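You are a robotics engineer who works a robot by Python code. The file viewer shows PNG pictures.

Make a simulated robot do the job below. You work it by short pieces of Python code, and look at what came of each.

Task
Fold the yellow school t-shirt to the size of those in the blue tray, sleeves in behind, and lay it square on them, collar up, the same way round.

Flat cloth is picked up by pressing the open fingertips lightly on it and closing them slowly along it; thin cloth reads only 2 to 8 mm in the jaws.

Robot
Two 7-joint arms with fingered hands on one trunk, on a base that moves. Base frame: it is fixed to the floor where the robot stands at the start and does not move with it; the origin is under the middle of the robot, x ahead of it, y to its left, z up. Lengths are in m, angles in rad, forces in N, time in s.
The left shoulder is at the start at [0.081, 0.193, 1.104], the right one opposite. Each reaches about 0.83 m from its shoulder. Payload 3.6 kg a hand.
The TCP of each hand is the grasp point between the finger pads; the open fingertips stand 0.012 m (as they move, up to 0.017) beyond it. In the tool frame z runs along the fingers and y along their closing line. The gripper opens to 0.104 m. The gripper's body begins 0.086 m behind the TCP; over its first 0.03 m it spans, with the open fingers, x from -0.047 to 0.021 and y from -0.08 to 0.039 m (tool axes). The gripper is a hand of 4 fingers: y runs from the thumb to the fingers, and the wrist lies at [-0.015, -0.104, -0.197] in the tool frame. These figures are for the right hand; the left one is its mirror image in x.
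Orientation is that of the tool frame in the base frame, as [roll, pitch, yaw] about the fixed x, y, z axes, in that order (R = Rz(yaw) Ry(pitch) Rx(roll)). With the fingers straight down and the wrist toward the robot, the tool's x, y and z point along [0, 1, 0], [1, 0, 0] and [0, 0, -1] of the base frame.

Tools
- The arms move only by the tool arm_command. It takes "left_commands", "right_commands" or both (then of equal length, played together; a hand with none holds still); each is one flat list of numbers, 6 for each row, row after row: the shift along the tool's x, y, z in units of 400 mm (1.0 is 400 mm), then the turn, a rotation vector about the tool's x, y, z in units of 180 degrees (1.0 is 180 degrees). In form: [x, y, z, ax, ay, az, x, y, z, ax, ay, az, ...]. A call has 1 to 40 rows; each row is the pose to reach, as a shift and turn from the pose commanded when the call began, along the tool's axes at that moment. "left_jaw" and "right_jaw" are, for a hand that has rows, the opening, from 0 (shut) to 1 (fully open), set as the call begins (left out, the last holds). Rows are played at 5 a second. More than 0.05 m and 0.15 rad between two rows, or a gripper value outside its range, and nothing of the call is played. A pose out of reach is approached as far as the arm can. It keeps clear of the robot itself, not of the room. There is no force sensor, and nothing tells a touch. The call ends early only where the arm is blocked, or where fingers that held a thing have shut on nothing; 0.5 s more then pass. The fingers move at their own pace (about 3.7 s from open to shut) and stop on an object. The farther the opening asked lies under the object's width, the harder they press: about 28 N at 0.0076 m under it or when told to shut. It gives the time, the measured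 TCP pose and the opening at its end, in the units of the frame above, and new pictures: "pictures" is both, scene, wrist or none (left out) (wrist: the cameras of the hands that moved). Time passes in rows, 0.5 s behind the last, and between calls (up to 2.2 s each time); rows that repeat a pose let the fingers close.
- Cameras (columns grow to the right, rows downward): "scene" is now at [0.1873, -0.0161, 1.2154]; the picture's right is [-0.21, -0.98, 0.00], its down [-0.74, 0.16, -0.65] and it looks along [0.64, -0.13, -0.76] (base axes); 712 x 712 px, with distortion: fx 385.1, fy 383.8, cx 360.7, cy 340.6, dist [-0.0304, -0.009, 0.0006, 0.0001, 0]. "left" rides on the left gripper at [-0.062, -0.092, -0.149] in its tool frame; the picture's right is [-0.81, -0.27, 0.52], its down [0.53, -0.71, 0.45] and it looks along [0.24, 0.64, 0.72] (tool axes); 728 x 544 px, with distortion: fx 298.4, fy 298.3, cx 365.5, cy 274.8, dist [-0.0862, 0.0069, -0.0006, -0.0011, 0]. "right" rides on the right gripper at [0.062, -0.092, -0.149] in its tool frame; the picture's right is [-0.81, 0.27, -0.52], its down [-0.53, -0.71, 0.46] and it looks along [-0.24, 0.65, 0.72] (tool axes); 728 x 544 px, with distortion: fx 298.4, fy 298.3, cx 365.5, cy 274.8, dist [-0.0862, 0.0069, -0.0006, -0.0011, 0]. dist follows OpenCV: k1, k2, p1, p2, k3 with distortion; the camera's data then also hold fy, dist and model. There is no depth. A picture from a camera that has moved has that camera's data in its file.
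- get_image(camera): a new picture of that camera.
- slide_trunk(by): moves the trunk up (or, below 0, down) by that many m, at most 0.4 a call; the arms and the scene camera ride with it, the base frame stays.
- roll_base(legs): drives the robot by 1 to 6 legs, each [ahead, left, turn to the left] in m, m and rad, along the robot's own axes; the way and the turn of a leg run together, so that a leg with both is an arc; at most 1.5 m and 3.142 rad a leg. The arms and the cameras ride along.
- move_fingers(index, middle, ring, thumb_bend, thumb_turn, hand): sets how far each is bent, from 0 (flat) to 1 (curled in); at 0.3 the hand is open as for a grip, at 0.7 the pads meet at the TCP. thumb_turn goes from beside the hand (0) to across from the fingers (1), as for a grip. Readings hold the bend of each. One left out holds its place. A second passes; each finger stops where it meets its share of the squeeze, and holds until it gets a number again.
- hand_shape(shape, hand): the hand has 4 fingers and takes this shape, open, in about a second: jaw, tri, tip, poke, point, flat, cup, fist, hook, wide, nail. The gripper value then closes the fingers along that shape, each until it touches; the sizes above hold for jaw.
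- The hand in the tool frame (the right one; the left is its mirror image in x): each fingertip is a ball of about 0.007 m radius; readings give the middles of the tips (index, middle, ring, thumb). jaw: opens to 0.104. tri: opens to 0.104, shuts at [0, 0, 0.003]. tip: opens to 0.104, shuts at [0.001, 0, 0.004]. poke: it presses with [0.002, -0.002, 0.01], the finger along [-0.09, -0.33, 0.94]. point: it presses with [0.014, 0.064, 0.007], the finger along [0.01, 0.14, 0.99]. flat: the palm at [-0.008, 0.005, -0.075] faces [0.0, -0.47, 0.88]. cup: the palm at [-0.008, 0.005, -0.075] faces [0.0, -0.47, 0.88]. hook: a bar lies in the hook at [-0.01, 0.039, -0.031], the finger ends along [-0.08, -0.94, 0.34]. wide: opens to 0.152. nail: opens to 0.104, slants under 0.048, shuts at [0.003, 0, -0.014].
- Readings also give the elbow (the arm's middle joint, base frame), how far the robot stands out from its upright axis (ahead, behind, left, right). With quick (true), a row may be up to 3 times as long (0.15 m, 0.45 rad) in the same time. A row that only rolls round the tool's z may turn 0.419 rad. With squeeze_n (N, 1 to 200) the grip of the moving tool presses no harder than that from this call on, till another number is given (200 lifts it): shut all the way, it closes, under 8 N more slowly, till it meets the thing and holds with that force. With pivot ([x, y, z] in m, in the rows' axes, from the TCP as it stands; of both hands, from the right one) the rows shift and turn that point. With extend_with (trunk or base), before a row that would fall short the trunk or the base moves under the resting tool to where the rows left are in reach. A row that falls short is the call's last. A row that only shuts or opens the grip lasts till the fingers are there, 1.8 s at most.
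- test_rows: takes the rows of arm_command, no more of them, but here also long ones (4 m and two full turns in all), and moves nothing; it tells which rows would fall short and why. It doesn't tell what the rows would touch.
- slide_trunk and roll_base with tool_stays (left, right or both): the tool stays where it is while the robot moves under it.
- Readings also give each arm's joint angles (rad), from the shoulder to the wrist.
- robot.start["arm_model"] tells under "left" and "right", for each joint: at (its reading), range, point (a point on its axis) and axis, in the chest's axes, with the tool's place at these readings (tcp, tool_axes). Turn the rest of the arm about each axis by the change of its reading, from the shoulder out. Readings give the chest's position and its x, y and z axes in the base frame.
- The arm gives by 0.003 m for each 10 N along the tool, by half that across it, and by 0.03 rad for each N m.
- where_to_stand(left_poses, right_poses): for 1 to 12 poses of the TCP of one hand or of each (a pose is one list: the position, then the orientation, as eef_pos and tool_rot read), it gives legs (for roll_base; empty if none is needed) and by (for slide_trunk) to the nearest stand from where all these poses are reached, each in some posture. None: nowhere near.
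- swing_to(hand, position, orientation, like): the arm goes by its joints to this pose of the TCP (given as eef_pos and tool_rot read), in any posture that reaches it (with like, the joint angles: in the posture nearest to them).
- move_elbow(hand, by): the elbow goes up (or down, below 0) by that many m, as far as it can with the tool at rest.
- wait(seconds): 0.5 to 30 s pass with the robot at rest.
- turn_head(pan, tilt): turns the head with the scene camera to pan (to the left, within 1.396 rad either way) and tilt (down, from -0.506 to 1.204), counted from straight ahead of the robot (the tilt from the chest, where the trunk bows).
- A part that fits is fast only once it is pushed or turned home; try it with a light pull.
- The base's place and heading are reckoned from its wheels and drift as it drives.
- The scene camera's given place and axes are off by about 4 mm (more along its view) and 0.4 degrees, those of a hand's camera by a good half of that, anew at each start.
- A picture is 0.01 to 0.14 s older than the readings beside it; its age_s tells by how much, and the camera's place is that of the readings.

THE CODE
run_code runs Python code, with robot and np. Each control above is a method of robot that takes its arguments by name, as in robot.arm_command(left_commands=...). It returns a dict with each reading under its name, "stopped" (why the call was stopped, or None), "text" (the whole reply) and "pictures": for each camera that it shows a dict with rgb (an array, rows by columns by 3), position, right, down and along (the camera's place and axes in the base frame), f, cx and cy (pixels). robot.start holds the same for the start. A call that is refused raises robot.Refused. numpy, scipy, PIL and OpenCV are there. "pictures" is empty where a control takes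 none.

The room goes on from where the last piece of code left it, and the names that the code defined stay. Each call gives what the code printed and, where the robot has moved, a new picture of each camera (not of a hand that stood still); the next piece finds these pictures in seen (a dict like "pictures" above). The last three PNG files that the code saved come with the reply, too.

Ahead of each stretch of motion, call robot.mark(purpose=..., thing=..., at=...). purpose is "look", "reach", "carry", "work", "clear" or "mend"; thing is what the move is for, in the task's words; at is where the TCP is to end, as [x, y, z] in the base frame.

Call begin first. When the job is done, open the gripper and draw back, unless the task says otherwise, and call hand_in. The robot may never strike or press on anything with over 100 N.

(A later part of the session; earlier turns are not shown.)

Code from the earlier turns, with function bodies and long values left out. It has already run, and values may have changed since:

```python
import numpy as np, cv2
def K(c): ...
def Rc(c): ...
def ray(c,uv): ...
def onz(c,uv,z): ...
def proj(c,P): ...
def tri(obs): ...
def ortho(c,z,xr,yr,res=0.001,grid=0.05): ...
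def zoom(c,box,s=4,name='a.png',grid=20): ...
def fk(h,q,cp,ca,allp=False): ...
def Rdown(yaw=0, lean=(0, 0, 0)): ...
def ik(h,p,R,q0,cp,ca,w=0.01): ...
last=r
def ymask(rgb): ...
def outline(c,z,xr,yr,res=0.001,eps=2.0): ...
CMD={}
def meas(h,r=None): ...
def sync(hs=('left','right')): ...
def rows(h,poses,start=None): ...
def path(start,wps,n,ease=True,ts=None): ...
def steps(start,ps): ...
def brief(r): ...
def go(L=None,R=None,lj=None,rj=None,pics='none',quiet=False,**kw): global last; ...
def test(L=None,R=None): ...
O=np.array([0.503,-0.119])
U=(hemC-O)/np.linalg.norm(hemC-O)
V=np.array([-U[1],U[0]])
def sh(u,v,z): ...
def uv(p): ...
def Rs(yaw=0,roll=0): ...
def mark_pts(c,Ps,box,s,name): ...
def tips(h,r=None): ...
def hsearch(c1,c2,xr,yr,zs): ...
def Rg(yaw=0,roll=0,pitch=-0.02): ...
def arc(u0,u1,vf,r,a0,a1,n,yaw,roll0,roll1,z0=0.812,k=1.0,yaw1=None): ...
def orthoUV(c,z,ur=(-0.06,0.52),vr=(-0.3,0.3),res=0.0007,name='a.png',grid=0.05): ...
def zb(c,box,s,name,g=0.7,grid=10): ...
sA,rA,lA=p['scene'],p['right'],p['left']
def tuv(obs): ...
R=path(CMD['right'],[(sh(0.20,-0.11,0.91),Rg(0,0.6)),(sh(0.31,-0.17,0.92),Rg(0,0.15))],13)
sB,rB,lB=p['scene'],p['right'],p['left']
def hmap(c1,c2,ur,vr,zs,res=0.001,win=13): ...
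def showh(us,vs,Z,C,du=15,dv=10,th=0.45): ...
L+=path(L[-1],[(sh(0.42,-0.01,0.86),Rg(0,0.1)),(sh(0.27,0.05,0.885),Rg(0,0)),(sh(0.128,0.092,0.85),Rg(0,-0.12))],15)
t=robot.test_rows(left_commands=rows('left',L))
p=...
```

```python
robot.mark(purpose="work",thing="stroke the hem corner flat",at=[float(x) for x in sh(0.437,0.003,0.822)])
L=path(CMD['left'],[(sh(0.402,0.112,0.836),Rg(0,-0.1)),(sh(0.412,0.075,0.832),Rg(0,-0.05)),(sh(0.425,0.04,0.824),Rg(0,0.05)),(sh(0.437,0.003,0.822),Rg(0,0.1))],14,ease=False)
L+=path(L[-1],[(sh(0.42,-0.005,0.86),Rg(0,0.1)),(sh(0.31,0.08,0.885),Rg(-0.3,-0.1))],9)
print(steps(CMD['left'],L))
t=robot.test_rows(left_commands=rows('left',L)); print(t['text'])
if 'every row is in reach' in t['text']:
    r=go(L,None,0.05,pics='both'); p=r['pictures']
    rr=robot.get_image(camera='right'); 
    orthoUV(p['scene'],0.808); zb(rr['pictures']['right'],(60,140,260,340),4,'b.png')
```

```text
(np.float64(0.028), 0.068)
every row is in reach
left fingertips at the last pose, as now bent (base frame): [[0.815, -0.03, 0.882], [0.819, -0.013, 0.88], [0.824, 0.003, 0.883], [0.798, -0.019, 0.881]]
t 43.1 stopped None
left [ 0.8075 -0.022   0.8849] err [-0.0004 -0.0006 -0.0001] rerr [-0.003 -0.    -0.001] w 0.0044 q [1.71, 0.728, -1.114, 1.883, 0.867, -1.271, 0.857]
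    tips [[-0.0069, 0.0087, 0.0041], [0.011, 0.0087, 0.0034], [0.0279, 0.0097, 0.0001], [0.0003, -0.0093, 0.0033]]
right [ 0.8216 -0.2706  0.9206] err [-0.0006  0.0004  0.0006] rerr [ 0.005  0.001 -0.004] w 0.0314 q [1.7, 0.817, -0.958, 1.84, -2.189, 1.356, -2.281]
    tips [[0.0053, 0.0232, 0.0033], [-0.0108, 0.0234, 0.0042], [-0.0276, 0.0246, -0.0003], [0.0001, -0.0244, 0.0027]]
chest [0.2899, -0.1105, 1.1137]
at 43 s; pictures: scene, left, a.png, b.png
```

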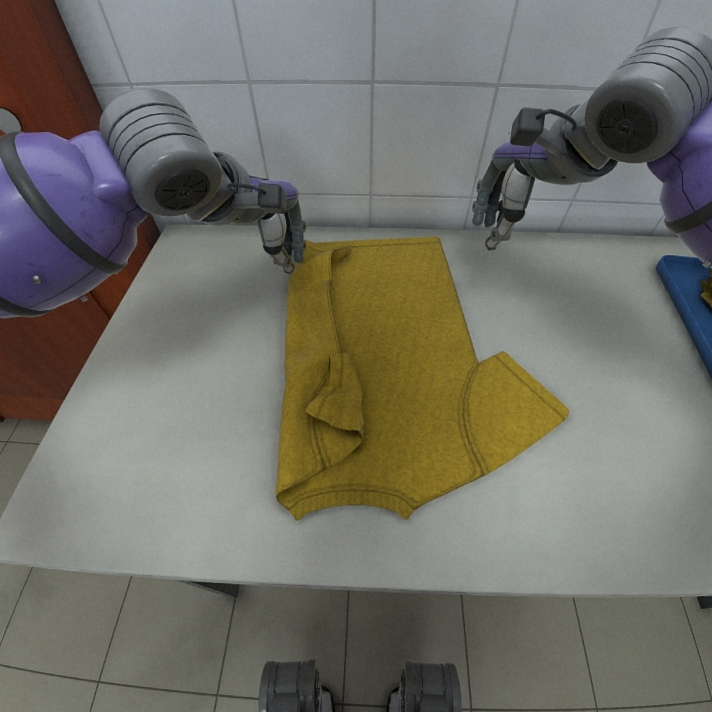

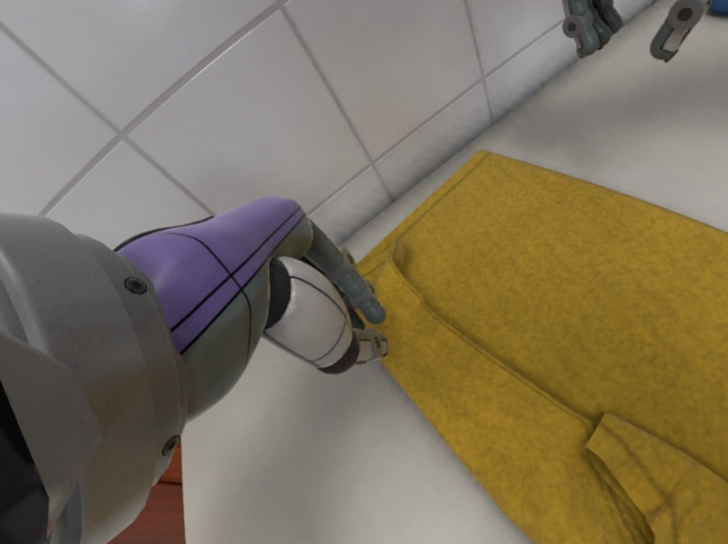

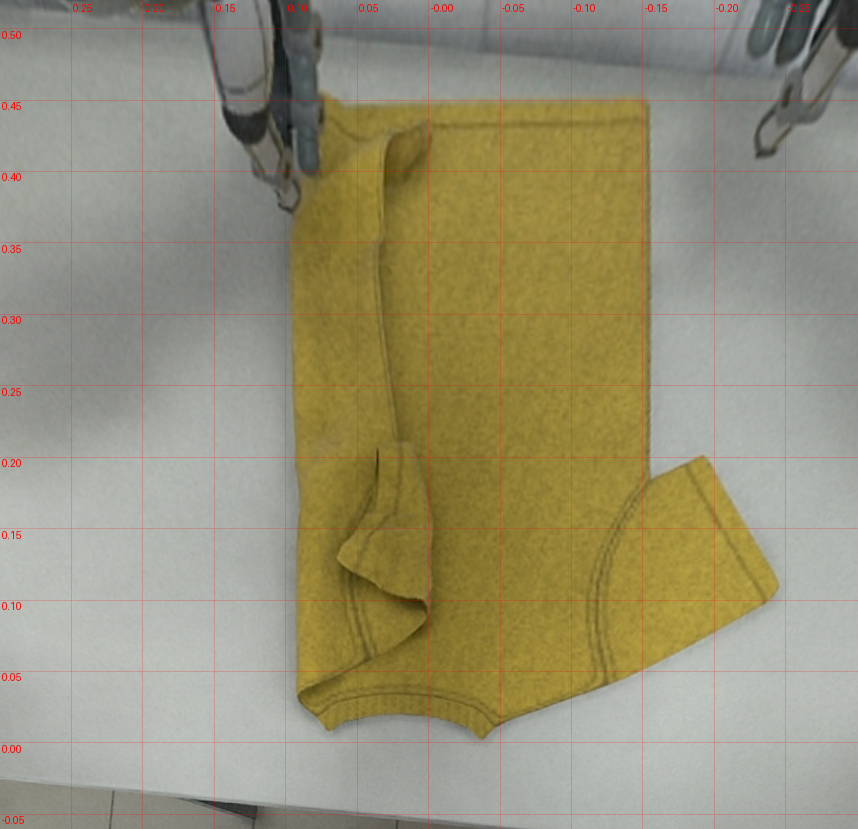

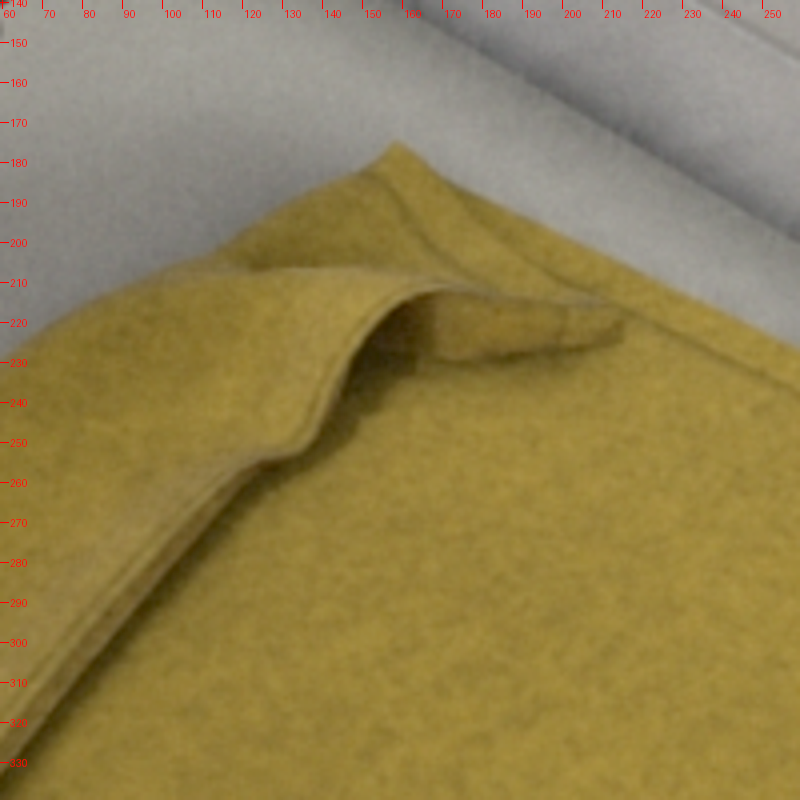

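```python
def tipz(h,R,tips_=None):
    T=np.array(tips_ if tips_ is not None else last[h+'_fingertips'])@R.T
    return np.c_[T[:,:2]@U,T[:,:2]@V,T[:,2]]
Rsw=Rg(-0.7,-0.17,0.05); print(tipz('left',Rsw))
robot.mark(purpose="work",thing="smooth the folded-in side toward the hem",at=[float(x) for x in sh(0.44,0.022,0.818)])
L=path(CMD['left'],[(sh(0.335,0.032,0.83),Rg(-0.1,-0.1)),(sh(0.37,0.027,0.822),Rg(0,-0.1)),(sh(0.44,0.022,0.8185),Rg(0,-0.1))],13,ease=False,ts=[0,0.35,0.55,1])
L+=path(L[-1],[(sh(0.43,0.025,0.86),Rg(0,-0.1)),(sh(0.27,0.07,0.885),Rg(-0.4,-0.12)),(sh(0.128,0.098,0.848),Rsw)],15)
print(steps(CMD['left'],L))
L2=[(sh(0.126,0.092,0.823),Rsw),(sh(0.125,0.0,0.823),Rsw),(sh(0.125,-0.09,0.823),Rsw)]
t=robot.test_rows(left_commands=rows('left',L+L2)); print(t['text'])
if 'every row is in reach' in t['text']:
    r=go(L,None,0.05,pics='both'); p=r['pictures']
    rr=robot.get_image(camera='right'); 
    zb(p['left'],(300,230,550,480),4,'a.png'); zb(rr['pictures']['right'],(60,140,260,340),4,'b.png')
```

```text
[[ 0.002  -0.0114 -0.0026]
 [ 0.0136  0.0022 -0.0043]
 [ 0.0254  0.0148 -0.0031]
 [-0.007   0.0057 -0.0039]]
(np.float64(0.037), 0.075)
every row is in reach
left fingertips at the last pose, as now bent (base frame): [[0.636, -0.212, 0.82], [0.646, -0.199, 0.818], [0.657, -0.185, 0.82], [0.624, -0.196, 0.819]]
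t 49.1 stopped None
left [ 0.6244 -0.0134  0.8482] err [-0.0008  0.0004  0.0002] rerr [ 0.003  0.002 -0.   ] w 0.0056 q [1.45, 1.124, -1.103, 2.454, 0.932, -1.044, 0.721]
    tips [[-0.0069, 0.0087, 0.0041], [0.0111, 0.0103, 0.0039], [0.0279, 0.0097, 0.0001], [0.0003, -0.0093, 0.0033]]
right [ 0.8216 -0.2704  0.9207] err [-0.0006  0.0006  0.0007] rerr [ 0.005  0.001 -0.004] w 0.0314 q [1.7, 0.817, -0.958, 1.84, -2.189, 1.354, -2.281]
    tips [[0.0053, 0.0232, 0.0033], [-0.0108, 0.0234, 0.0042], [-0.0276, 0.0246, -0.0003], [0.0001, -0.0244, 0.0027]]
chest [0.2898, -0.1104, 1.114]
at 49 s; pictures: scene, left, a.png, b.png
```

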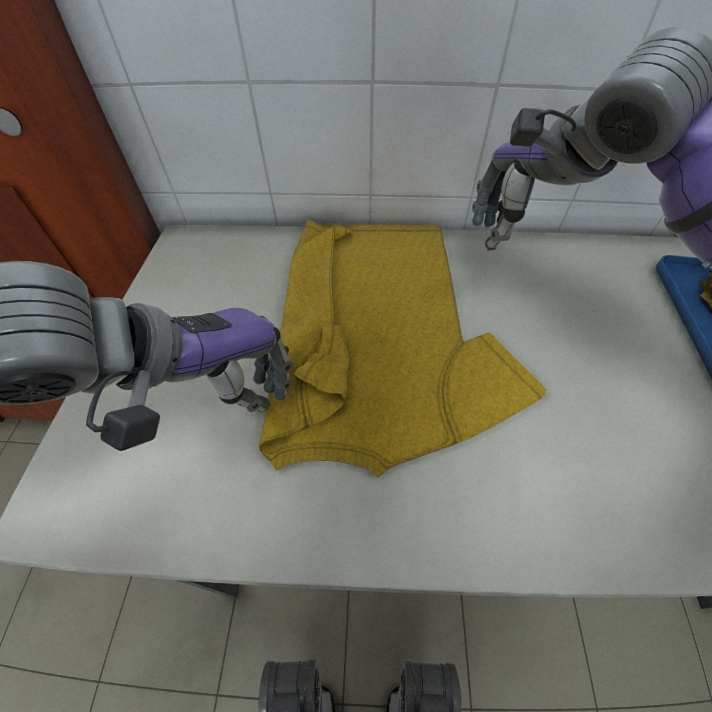

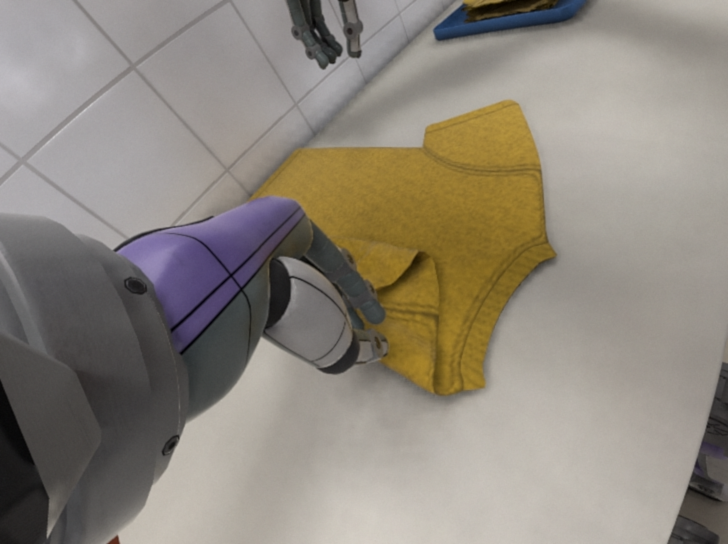

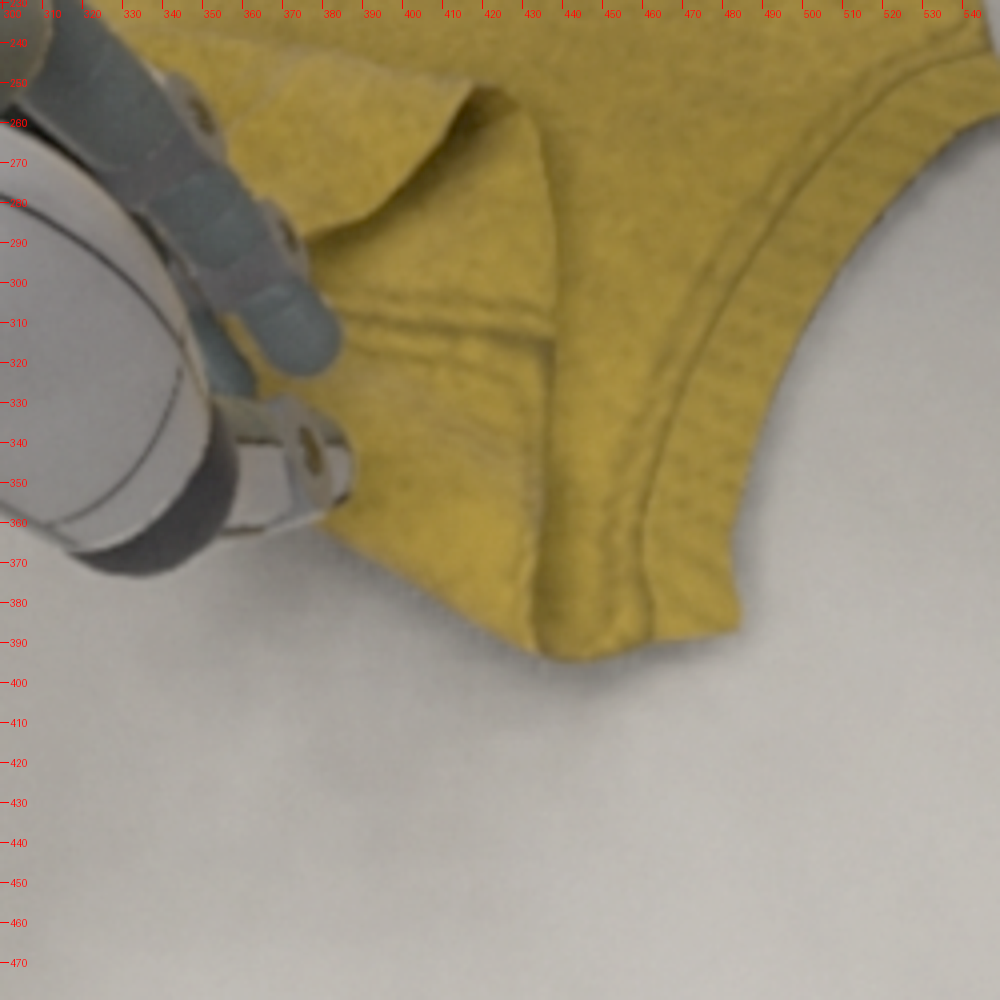

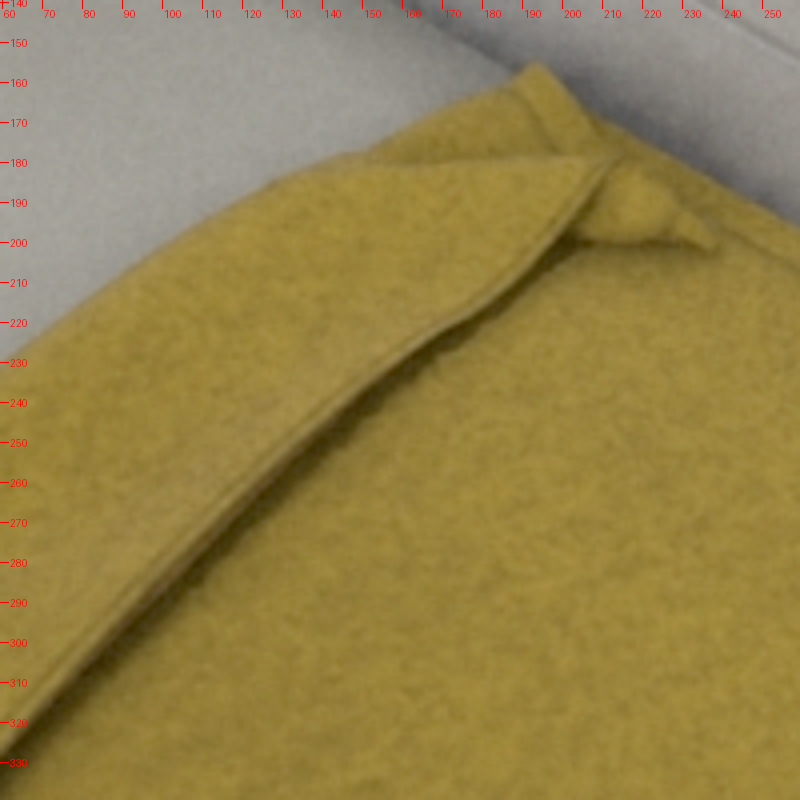

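```python
sC,lC,rC=p['scene'],p['left'],rr['pictures']['right']
orthoUV(sC,0.804,ur=(-0.03,0.55)); zb(rC,(0,100,728,544),2,'b.png',grid=50)
print('neckL',uv(onz(sC,(276,470.5),0.803)),'neckR',uv(onz(sC,(378,477),0.803)),'hemR',uv(onz(sC,(441,226),0.803)),'pitR',uv(onz(sC,(463,342),0.803)))
print('tip',tuv([(sC,(294,373)),(lC,(362,292))]))
```

```text
neckL [0.0614 0.095 ] neckR [ 0.0479 -0.0136] hemR [ 0.4873 -0.1662] pitR [ 0.2231 -0.145 ]
tip (array([0.1551, 0.0734, 0.8444]), [0.0029, 0.0029])
at 49 s; pictures: a.png, b.png
```

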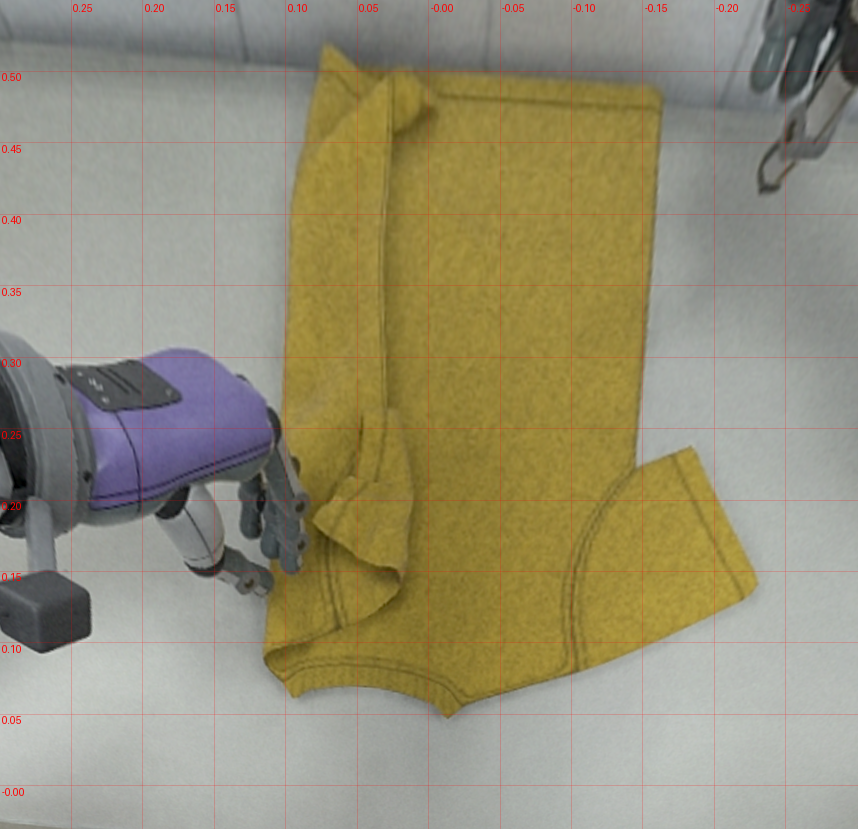

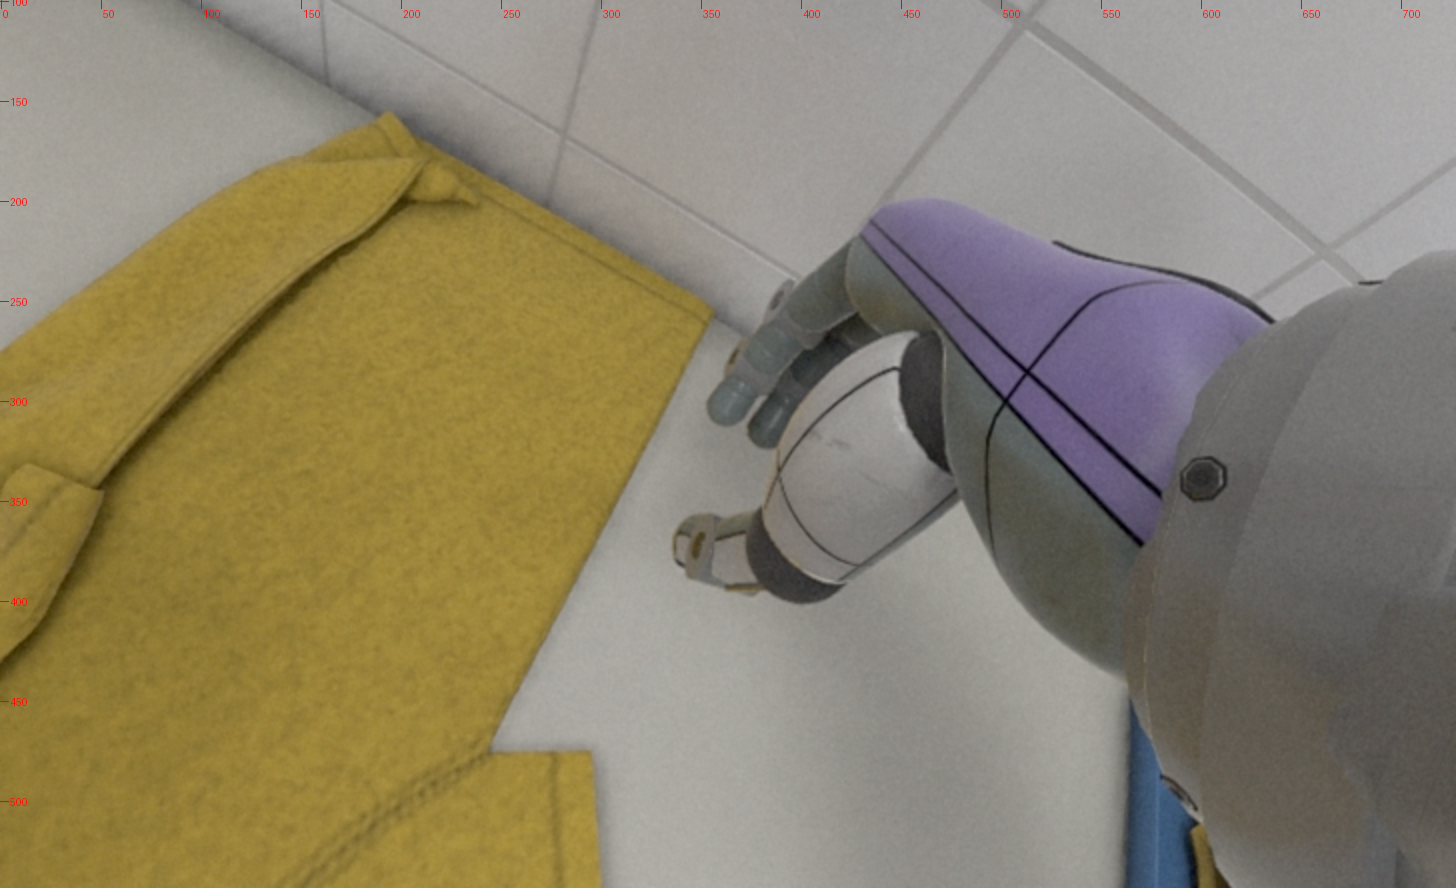

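```python
robot.mark(purpose="reach",thing="hold the t-shirt's body still",at=[float(x) for x in sh(0.365,-0.09,0.812)])
R=path(CMD['right'],[(sh(0.358,-0.098,0.845),Rg(0,0.1)),(sh(0.365,-0.09,0.8115),Rg(0,0.08))],10)
L=path(CMD['left'],[(sh(0.165,0.112,0.842),Rsw),(sh(0.172,0.108,0.827),Rsw)],10)
L2=path(L[-1],[(sh(0.171,0.088,0.8235),Rsw),(sh(0.164,0.01,0.8245),Rsw),(sh(0.158,-0.07,0.8245),Rsw)],18,ease=False)
t=robot.test_rows(left_commands=rows('left',L+L2),right_commands=rows('right',R+[R[-1]]*18)); print(t['text'])
if 'every row is in reach' in t['text']:
    r=go(L,R,0.05,0.3)
    robot.mark(purpose="work",thing="stroke the left sleeve flat",at=[float(x) for x in L2[-1][0]])
    r=go(L2,None,pics='both'); p=r['pictures']
    orthoUV(p['scene'],0.804,ur=(-0.03,0.55))
```

```text
every row is in reach
left fingertips at the last pose, as now bent (base frame): [[0.668, -0.19, 0.822], [0.679, -0.177, 0.82], [0.689, -0.164, 0.821], [0.656, -0.174, 0.821]]
right fingertips at the last pose, as now bent (base frame): [[0.895, -0.18, 0.809], [0.896, -0.197, 0.808], [0.898, -0.213, 0.81], [0.849, -0.189, 0.808]]
t 51.5 stopped None
left [ 0.6679 -0.0014  0.8272] err [-0.0006 -0.0001  0.0002] rerr [ 0.002  0.005 -0.001] w 0.0056 q [1.464, 1.089, -1.136, 2.271, 0.99, -0.953, 0.579]
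    tips [[-0.0069, 0.0087, 0.0041], [0.0111, 0.0103, 0.0039], [0.0279, 0.0097, 0.0001], [0.0003, -0.0093, 0.0033]]
right [ 0.8727 -0.1877  0.8126] err [0.0002 0.0003 0.0011] rerr [ 0.002  0.004 -0.002] w 0.0314 q [1.646, 0.496, -1.141, 1.506, -2.464, 1.21, -2.234]
    tips [[0.0053, 0.0232, 0.0033], [-0.0108, 0.0234, 0.0042], [-0.0276, 0.0246, -0.0003], [0.0001, -0.0244, 0.0027]]
chest [0.2897, -0.1105, 1.1144]
t 55.4 stopped None
left [ 0.6647 -0.1797  0.8246] err [-0.      0.0002  0.0001] rerr [0.002 0.005 0.001] w 0.0056 q [1.532, 0.476, -1.255, 2.126, 0.66, -1.295, 0.902]
    tips [[-0.0069, 0.0087, 0.0041], [0.0111, 0.0103, 0.0039], [0.0279, 0.0097, 0.0001], [0.0003, -0.0093, 0.0033]]
right [ 0.8727 -0.1876  0.8126] err [0.0002 0.0004 0.0011] rerr [ 0.002  0.003 -0.002] w 0.0314 q [1.648, 0.497, -1.141, 1.508, -2.464, 1.21, -2.234]
    tips [[0.0053, 0.0232, 0.0033], [-0.0114, 0.0233, 0.0043], [-0.0276, 0.0246, -0.0003], [0.0001, -0.0244, 0.0027]]
chest [0.2897, -0.1105, 1.1142]
at 55 s; pictures: scene, right, left, a.png
```

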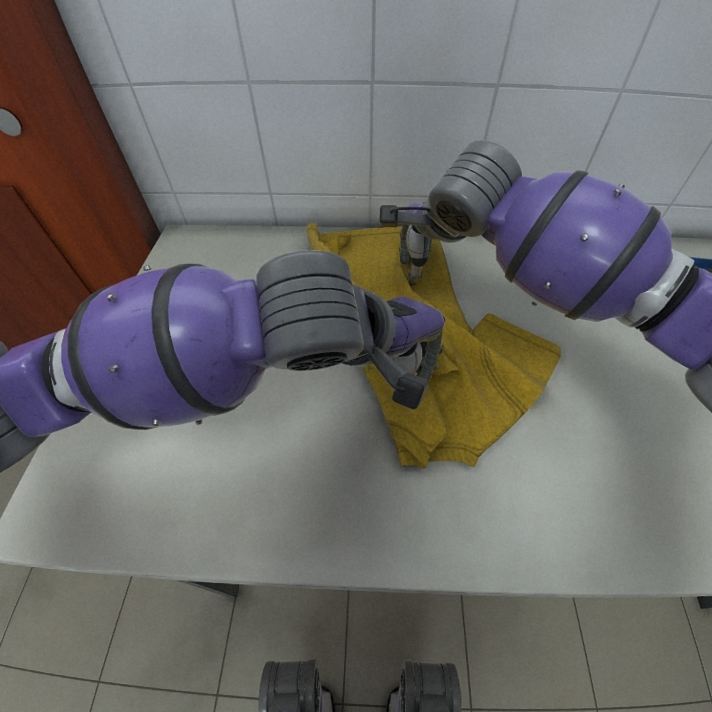

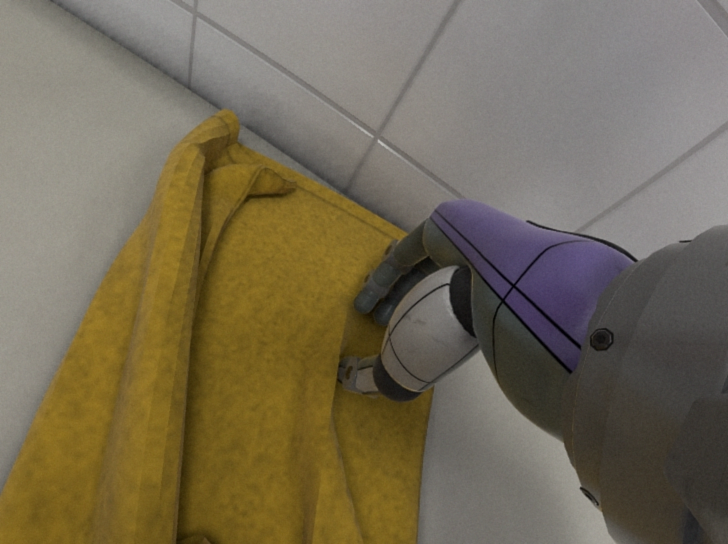

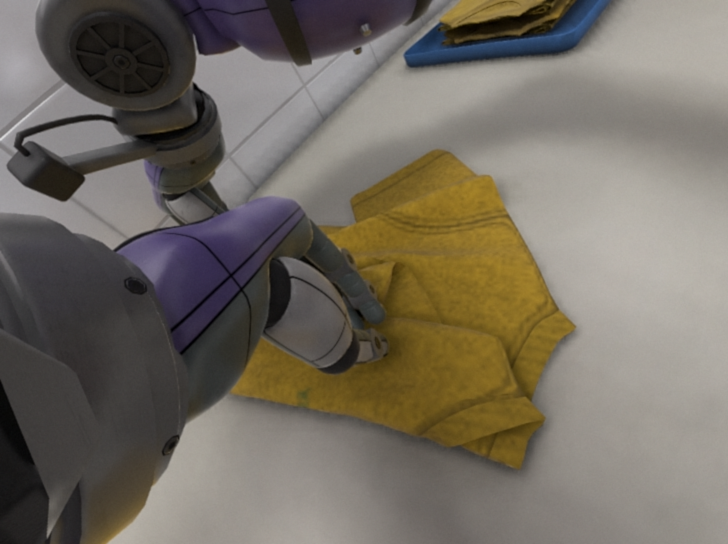

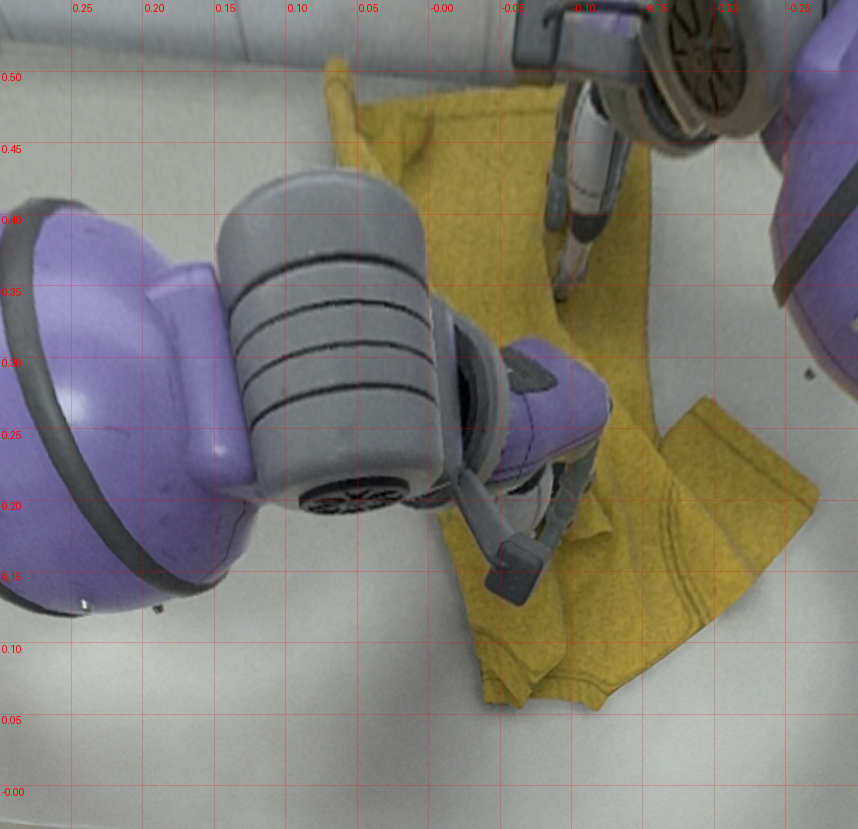

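```python
robot.mark(purpose="mend",thing="see the rumpled t-shirt before spreading it again",at=[float(x) for x in sh(0.2,0.09,0.93)])
L=path(CMD['left'],[(sh(0.158,-0.062,0.87),Rsw),(sh(0.2,0.09,0.93),Rg(-0.6,-0.2))],10)
r=go(L,None,0.3,pics='both'); p=r['pictures']
sD,lD,rD=p['scene'],p['left'],robot.get_image(camera='right')['pictures']['right']
orthoUV(sD,0.806,ur=(-0.0,0.55),vr=(-0.3,0.2),res=0.0005); zb(lD,(330,120,650,480),3,'b.png',grid=20)
```

```text
t 58.0 stopped None
left [ 0.6968 -0.018   0.9303] err [-0.0007 -0.0003  0.0003] rerr [-0.001 -0.003 -0.004] w 0.0311 q [1.566, 0.991, -0.895, 2.288, 1.107, -1.182, 0.7]
    tips [[-0.006, 0.0233, 0.0036], [0.0106, 0.0221, 0.0039], [0.0287, 0.0242, -0.0004], [0.0002, -0.0232, 0.0026]]
right [ 0.8726 -0.1877  0.8121] err [0.0001 0.0003 0.0006] rerr [ 0.002  0.003 -0.002] w 0.0266 q [1.646, 0.497, -1.141, 1.508, -2.466, 1.21, -2.234]
    tips [[0.0054, 0.0162, 0.0032], [-0.0115, 0.0209, 0.0027], [-0.0274, 0.0181, 0.0005], [0.0007, -0.0143, 0.0008]]
chest [0.2897, -0.1105, 1.1144]
at 58 s; pictures: scene, right, left, a.png, b.png
```

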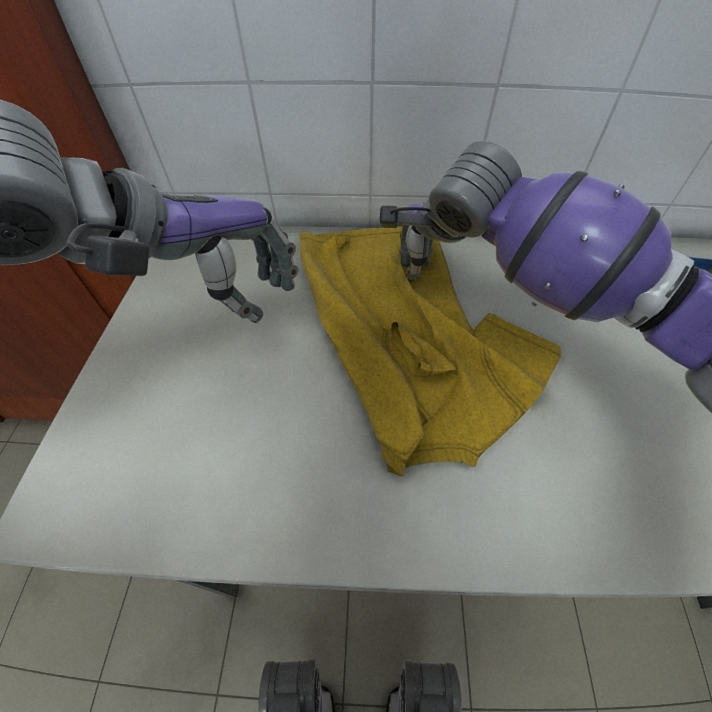

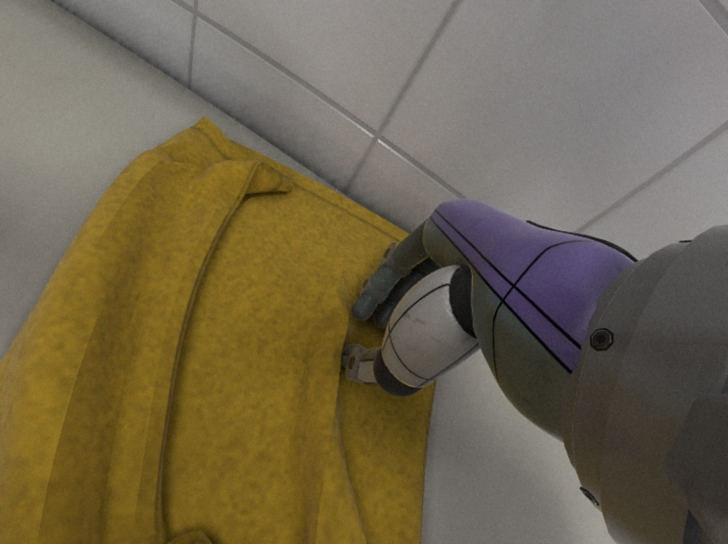

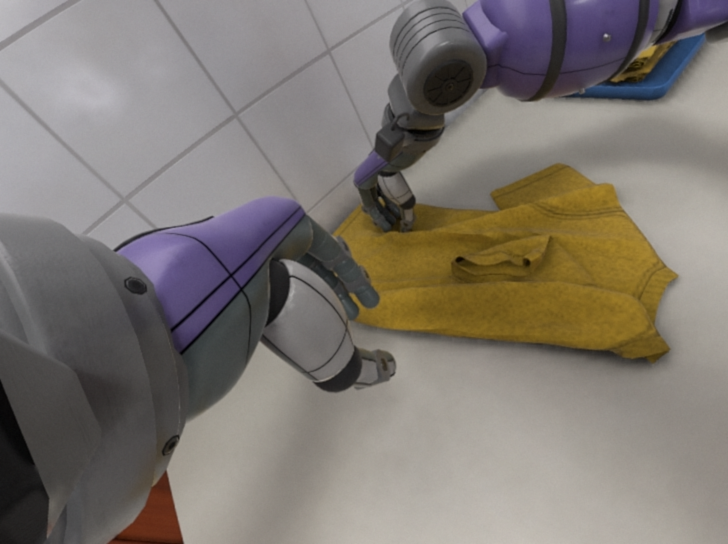

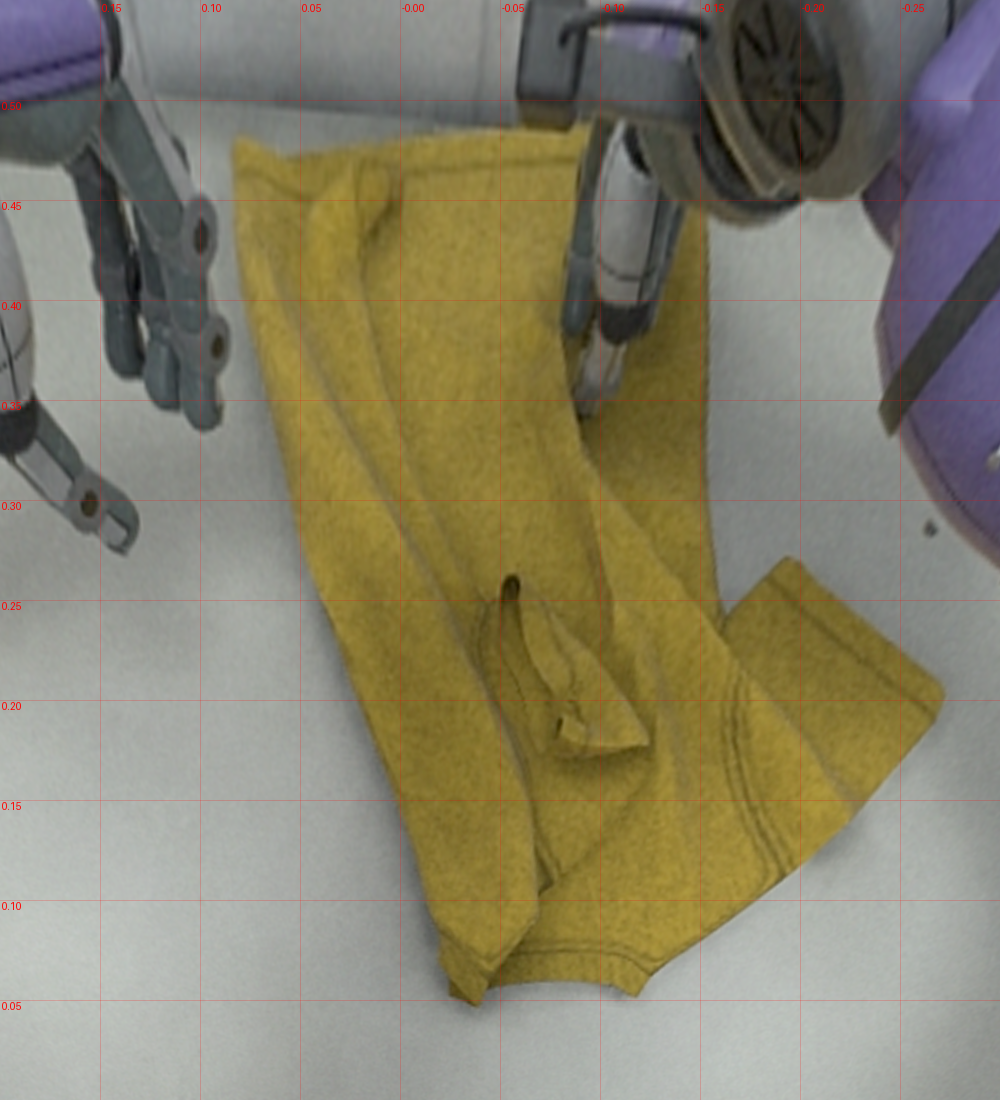

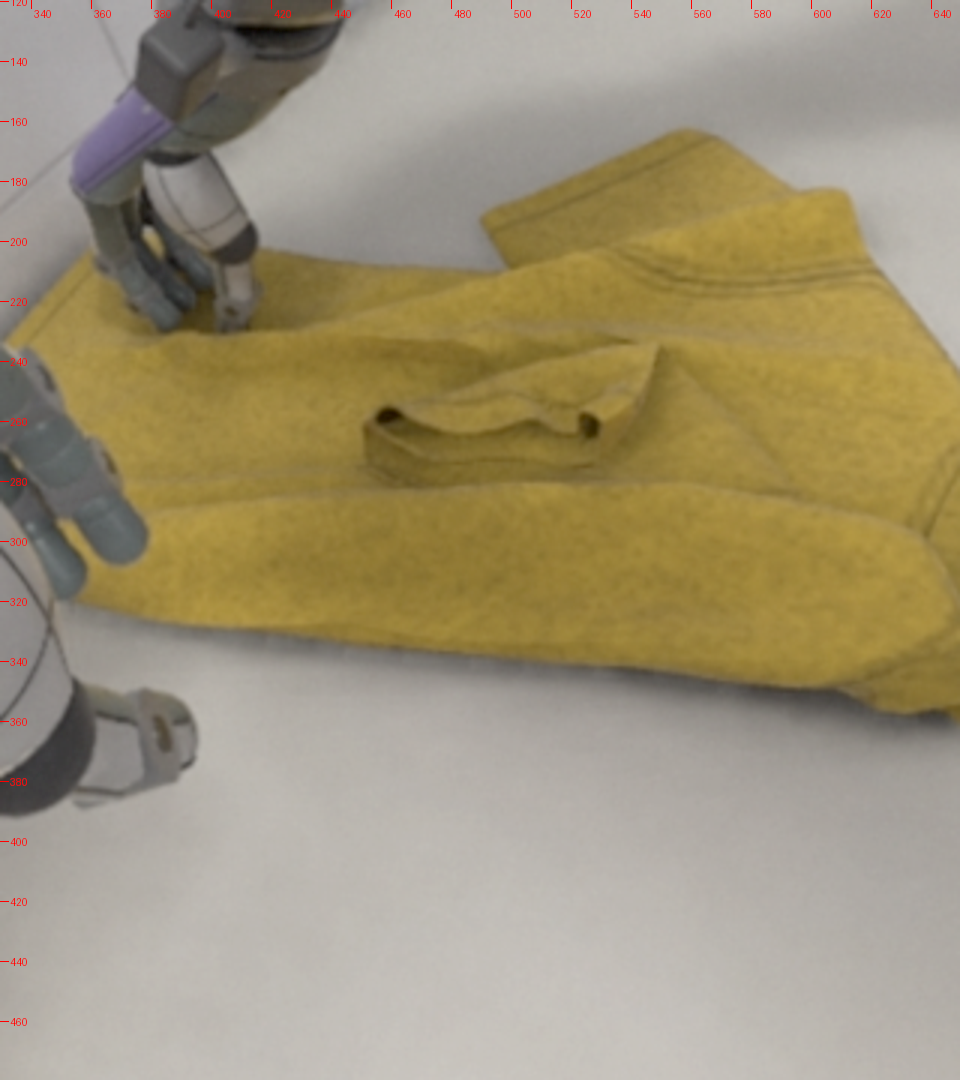

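```python
zb(sD,(370,300,480,400),8,'a.png')
print('cuff lo',tuv([(sD,(395,323.5)),(lD,(459,256))]))
print('cuff hi',tuv([(sD,(419,363)),(lD,(525,257))]))
print('bend',tuv([(sD,(456,370)),(lD,(549,235))]))
showh(*hmap(sD,lD,(0.12,0.32),(-0.16,0.05),np.arange(0.795,0.86,0.001),win=9),du=10,dv=10,th=0.5)
```

```text
cuff lo (array([ 0.2385, -0.0526,  0.8334]), [0.0021, 0.0021])
cuff hi (array([ 0.1779, -0.0757,  0.8284]), [0.0027, 0.0027])
bend (array([ 0.1724, -0.1227,  0.8162]), [0.0023, 0.0023])
        45   35   25   15    5   -5  -15  -25  -35  -45  -55  -65  -75  -85  -95 -105 -115 -125 -135 -145 -155
  315    8    .    .    .    .   23    .    .   51   59    .    .   27   27   27    .    .    .    .    5    5
  305    .    .    .    .    .   26    .   55   54   35    .    .   28   28   30    .    .    .    .    7    6
  295    .    .    .    .    .    .   57   -5    .    .    .    .   31   31   32    .    .    .    .    9    8
  285    .    .   39   41    .   30   35   -5   34    .    .    .   36   30   32    .    .    .    .   10    9
  275    .   20    .   44   40    .    .   -5    .    .    .    .   33   28   29   32    .    .    .    .    8
  265   20   17    .   46   44    9    .    .    .   12   12    .    .   29   28   34   31    .    .    .    9
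  255   23   21    .   49   46   43    0   32    .   14    .    .    .    .   27   25   32    .    .    .    9
  245   25   23    .    .   47   45   37    .    .    .    .   -3    .    .   27   25   35   51    .    .    .
  235   24   26   44   31   48   44    .    .    .   31   30   -5    .    .   22   22   40   37    .    .    .
  225   19   22   56   33    .    .    .    .    .   30   26   26    .    .    .   21    .   39   39    .    .
  215   24   18   13   29    .    .   41   39    .    .   26   27   55    .    .    .   21    .   36   37    .
  205   20   20   19   39    .    .   45   40   53    .   29   32   35   39   35    .   22    .   -3   36   37
  195   30   24   24   20    .    .   49   39   37    .   35   37    .   39   35    .    .    .    .   -2   15
  185   34   24   19   17    .   51    .   43   39    .    .   21    .   40   37   34   32    .    .    .   12
  175   41   26   21   17    .    .    .   47   39   40    .   23    .    .   37    3   10    .    .    .    .
  165   -5   29   19   17   14    .   54    .   39   37   31    .    .    .    8    6    9   17   16    .   12
  155    .   38   23   20   14   28    .    .    .   35   33    .    .    .    .    .    5   17   16    .   14
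  145   24   41   31   22   17    .    .    .    .   37   36   33    .    .    .    .    5   18   20    .   25
  135   55   53   35   23   22   20   59    .   23    1   35   34    .    .    .   26   49    .    .    .   27
  125   46   46    .   23   21   20    .    .    .    .   33   32    .   40    .    .   59    .    .    .    .
at 58 s; pictures: a.png
```

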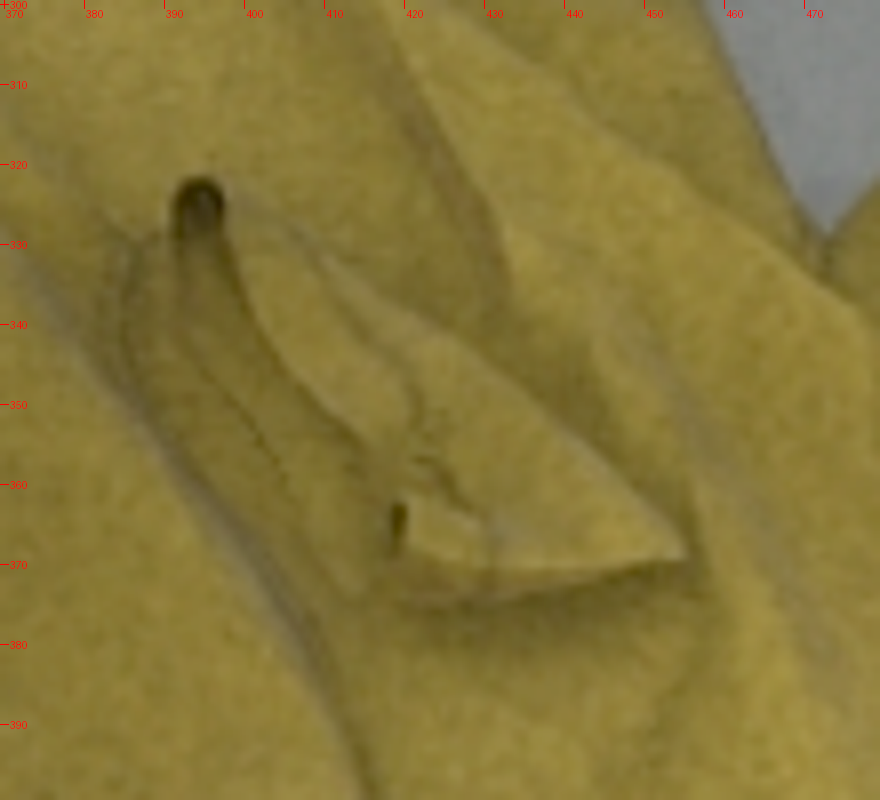

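```python
g=sh(0.183,-0.087,0.826)
robot.mark(purpose="mend",thing="take the left cuff to spread the t-shirt again",at=[float(x) for x in g])
Rc_=Rg(-0.25,-0.05)
L=path(CMD['left'],[(sh(0.18,-0.06,0.89),Rc_),(sh(0.183,-0.087,0.855),Rc_),(g,Rc_)],12)
t=robot.test_rows(left_commands=rows('left',L)); print(t['text'])
if 'every row is in reach' in t['text']:
    r=go(L,None,0.36,pics='both'); p=r['pictures']
    zb(p['left'],(300,230,500,430),5,'a.png')
```

```text
every row is in reach
left fingertips at the last pose, as now bent (base frame): [[0.712, -0.206, 0.823], [0.715, -0.189, 0.822], [0.719, -0.172, 0.826], [0.667, -0.191, 0.822]]
t 60.9 stopped None
left [ 0.6905 -0.1954  0.8262] err [-0.0002 -0.      0.0002] rerr [-0.     0.001  0.003] w 0.0366 q [1.618, 0.255, -1.351, 2.004, 0.466, -1.665, 1.34]
    tips [[-0.0067, 0.0265, 0.0045], [0.0112, 0.0255, 0.0045], [0.0283, 0.0266, 0.0006], [0.0009, -0.0261, 0.0031]]
right [ 0.8728 -0.1876  0.8126] err [0.0003 0.0004 0.0011] rerr [ 0.002  0.001 -0.001] w 0.0218 q [1.648, 0.497, -1.141, 1.508, -2.466, 1.21, -2.234]
    tips [[0.0057, 0.0164, 0.0045], [-0.0107, 0.018, 0.0034], [-0.0268, 0.0119, -0.0004], [0.0005, -0.0174, 0.0022]]
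chest [0.2898, -0.1104, 1.1139]
at 61 s; pictures: scene, right, left, a.png
```

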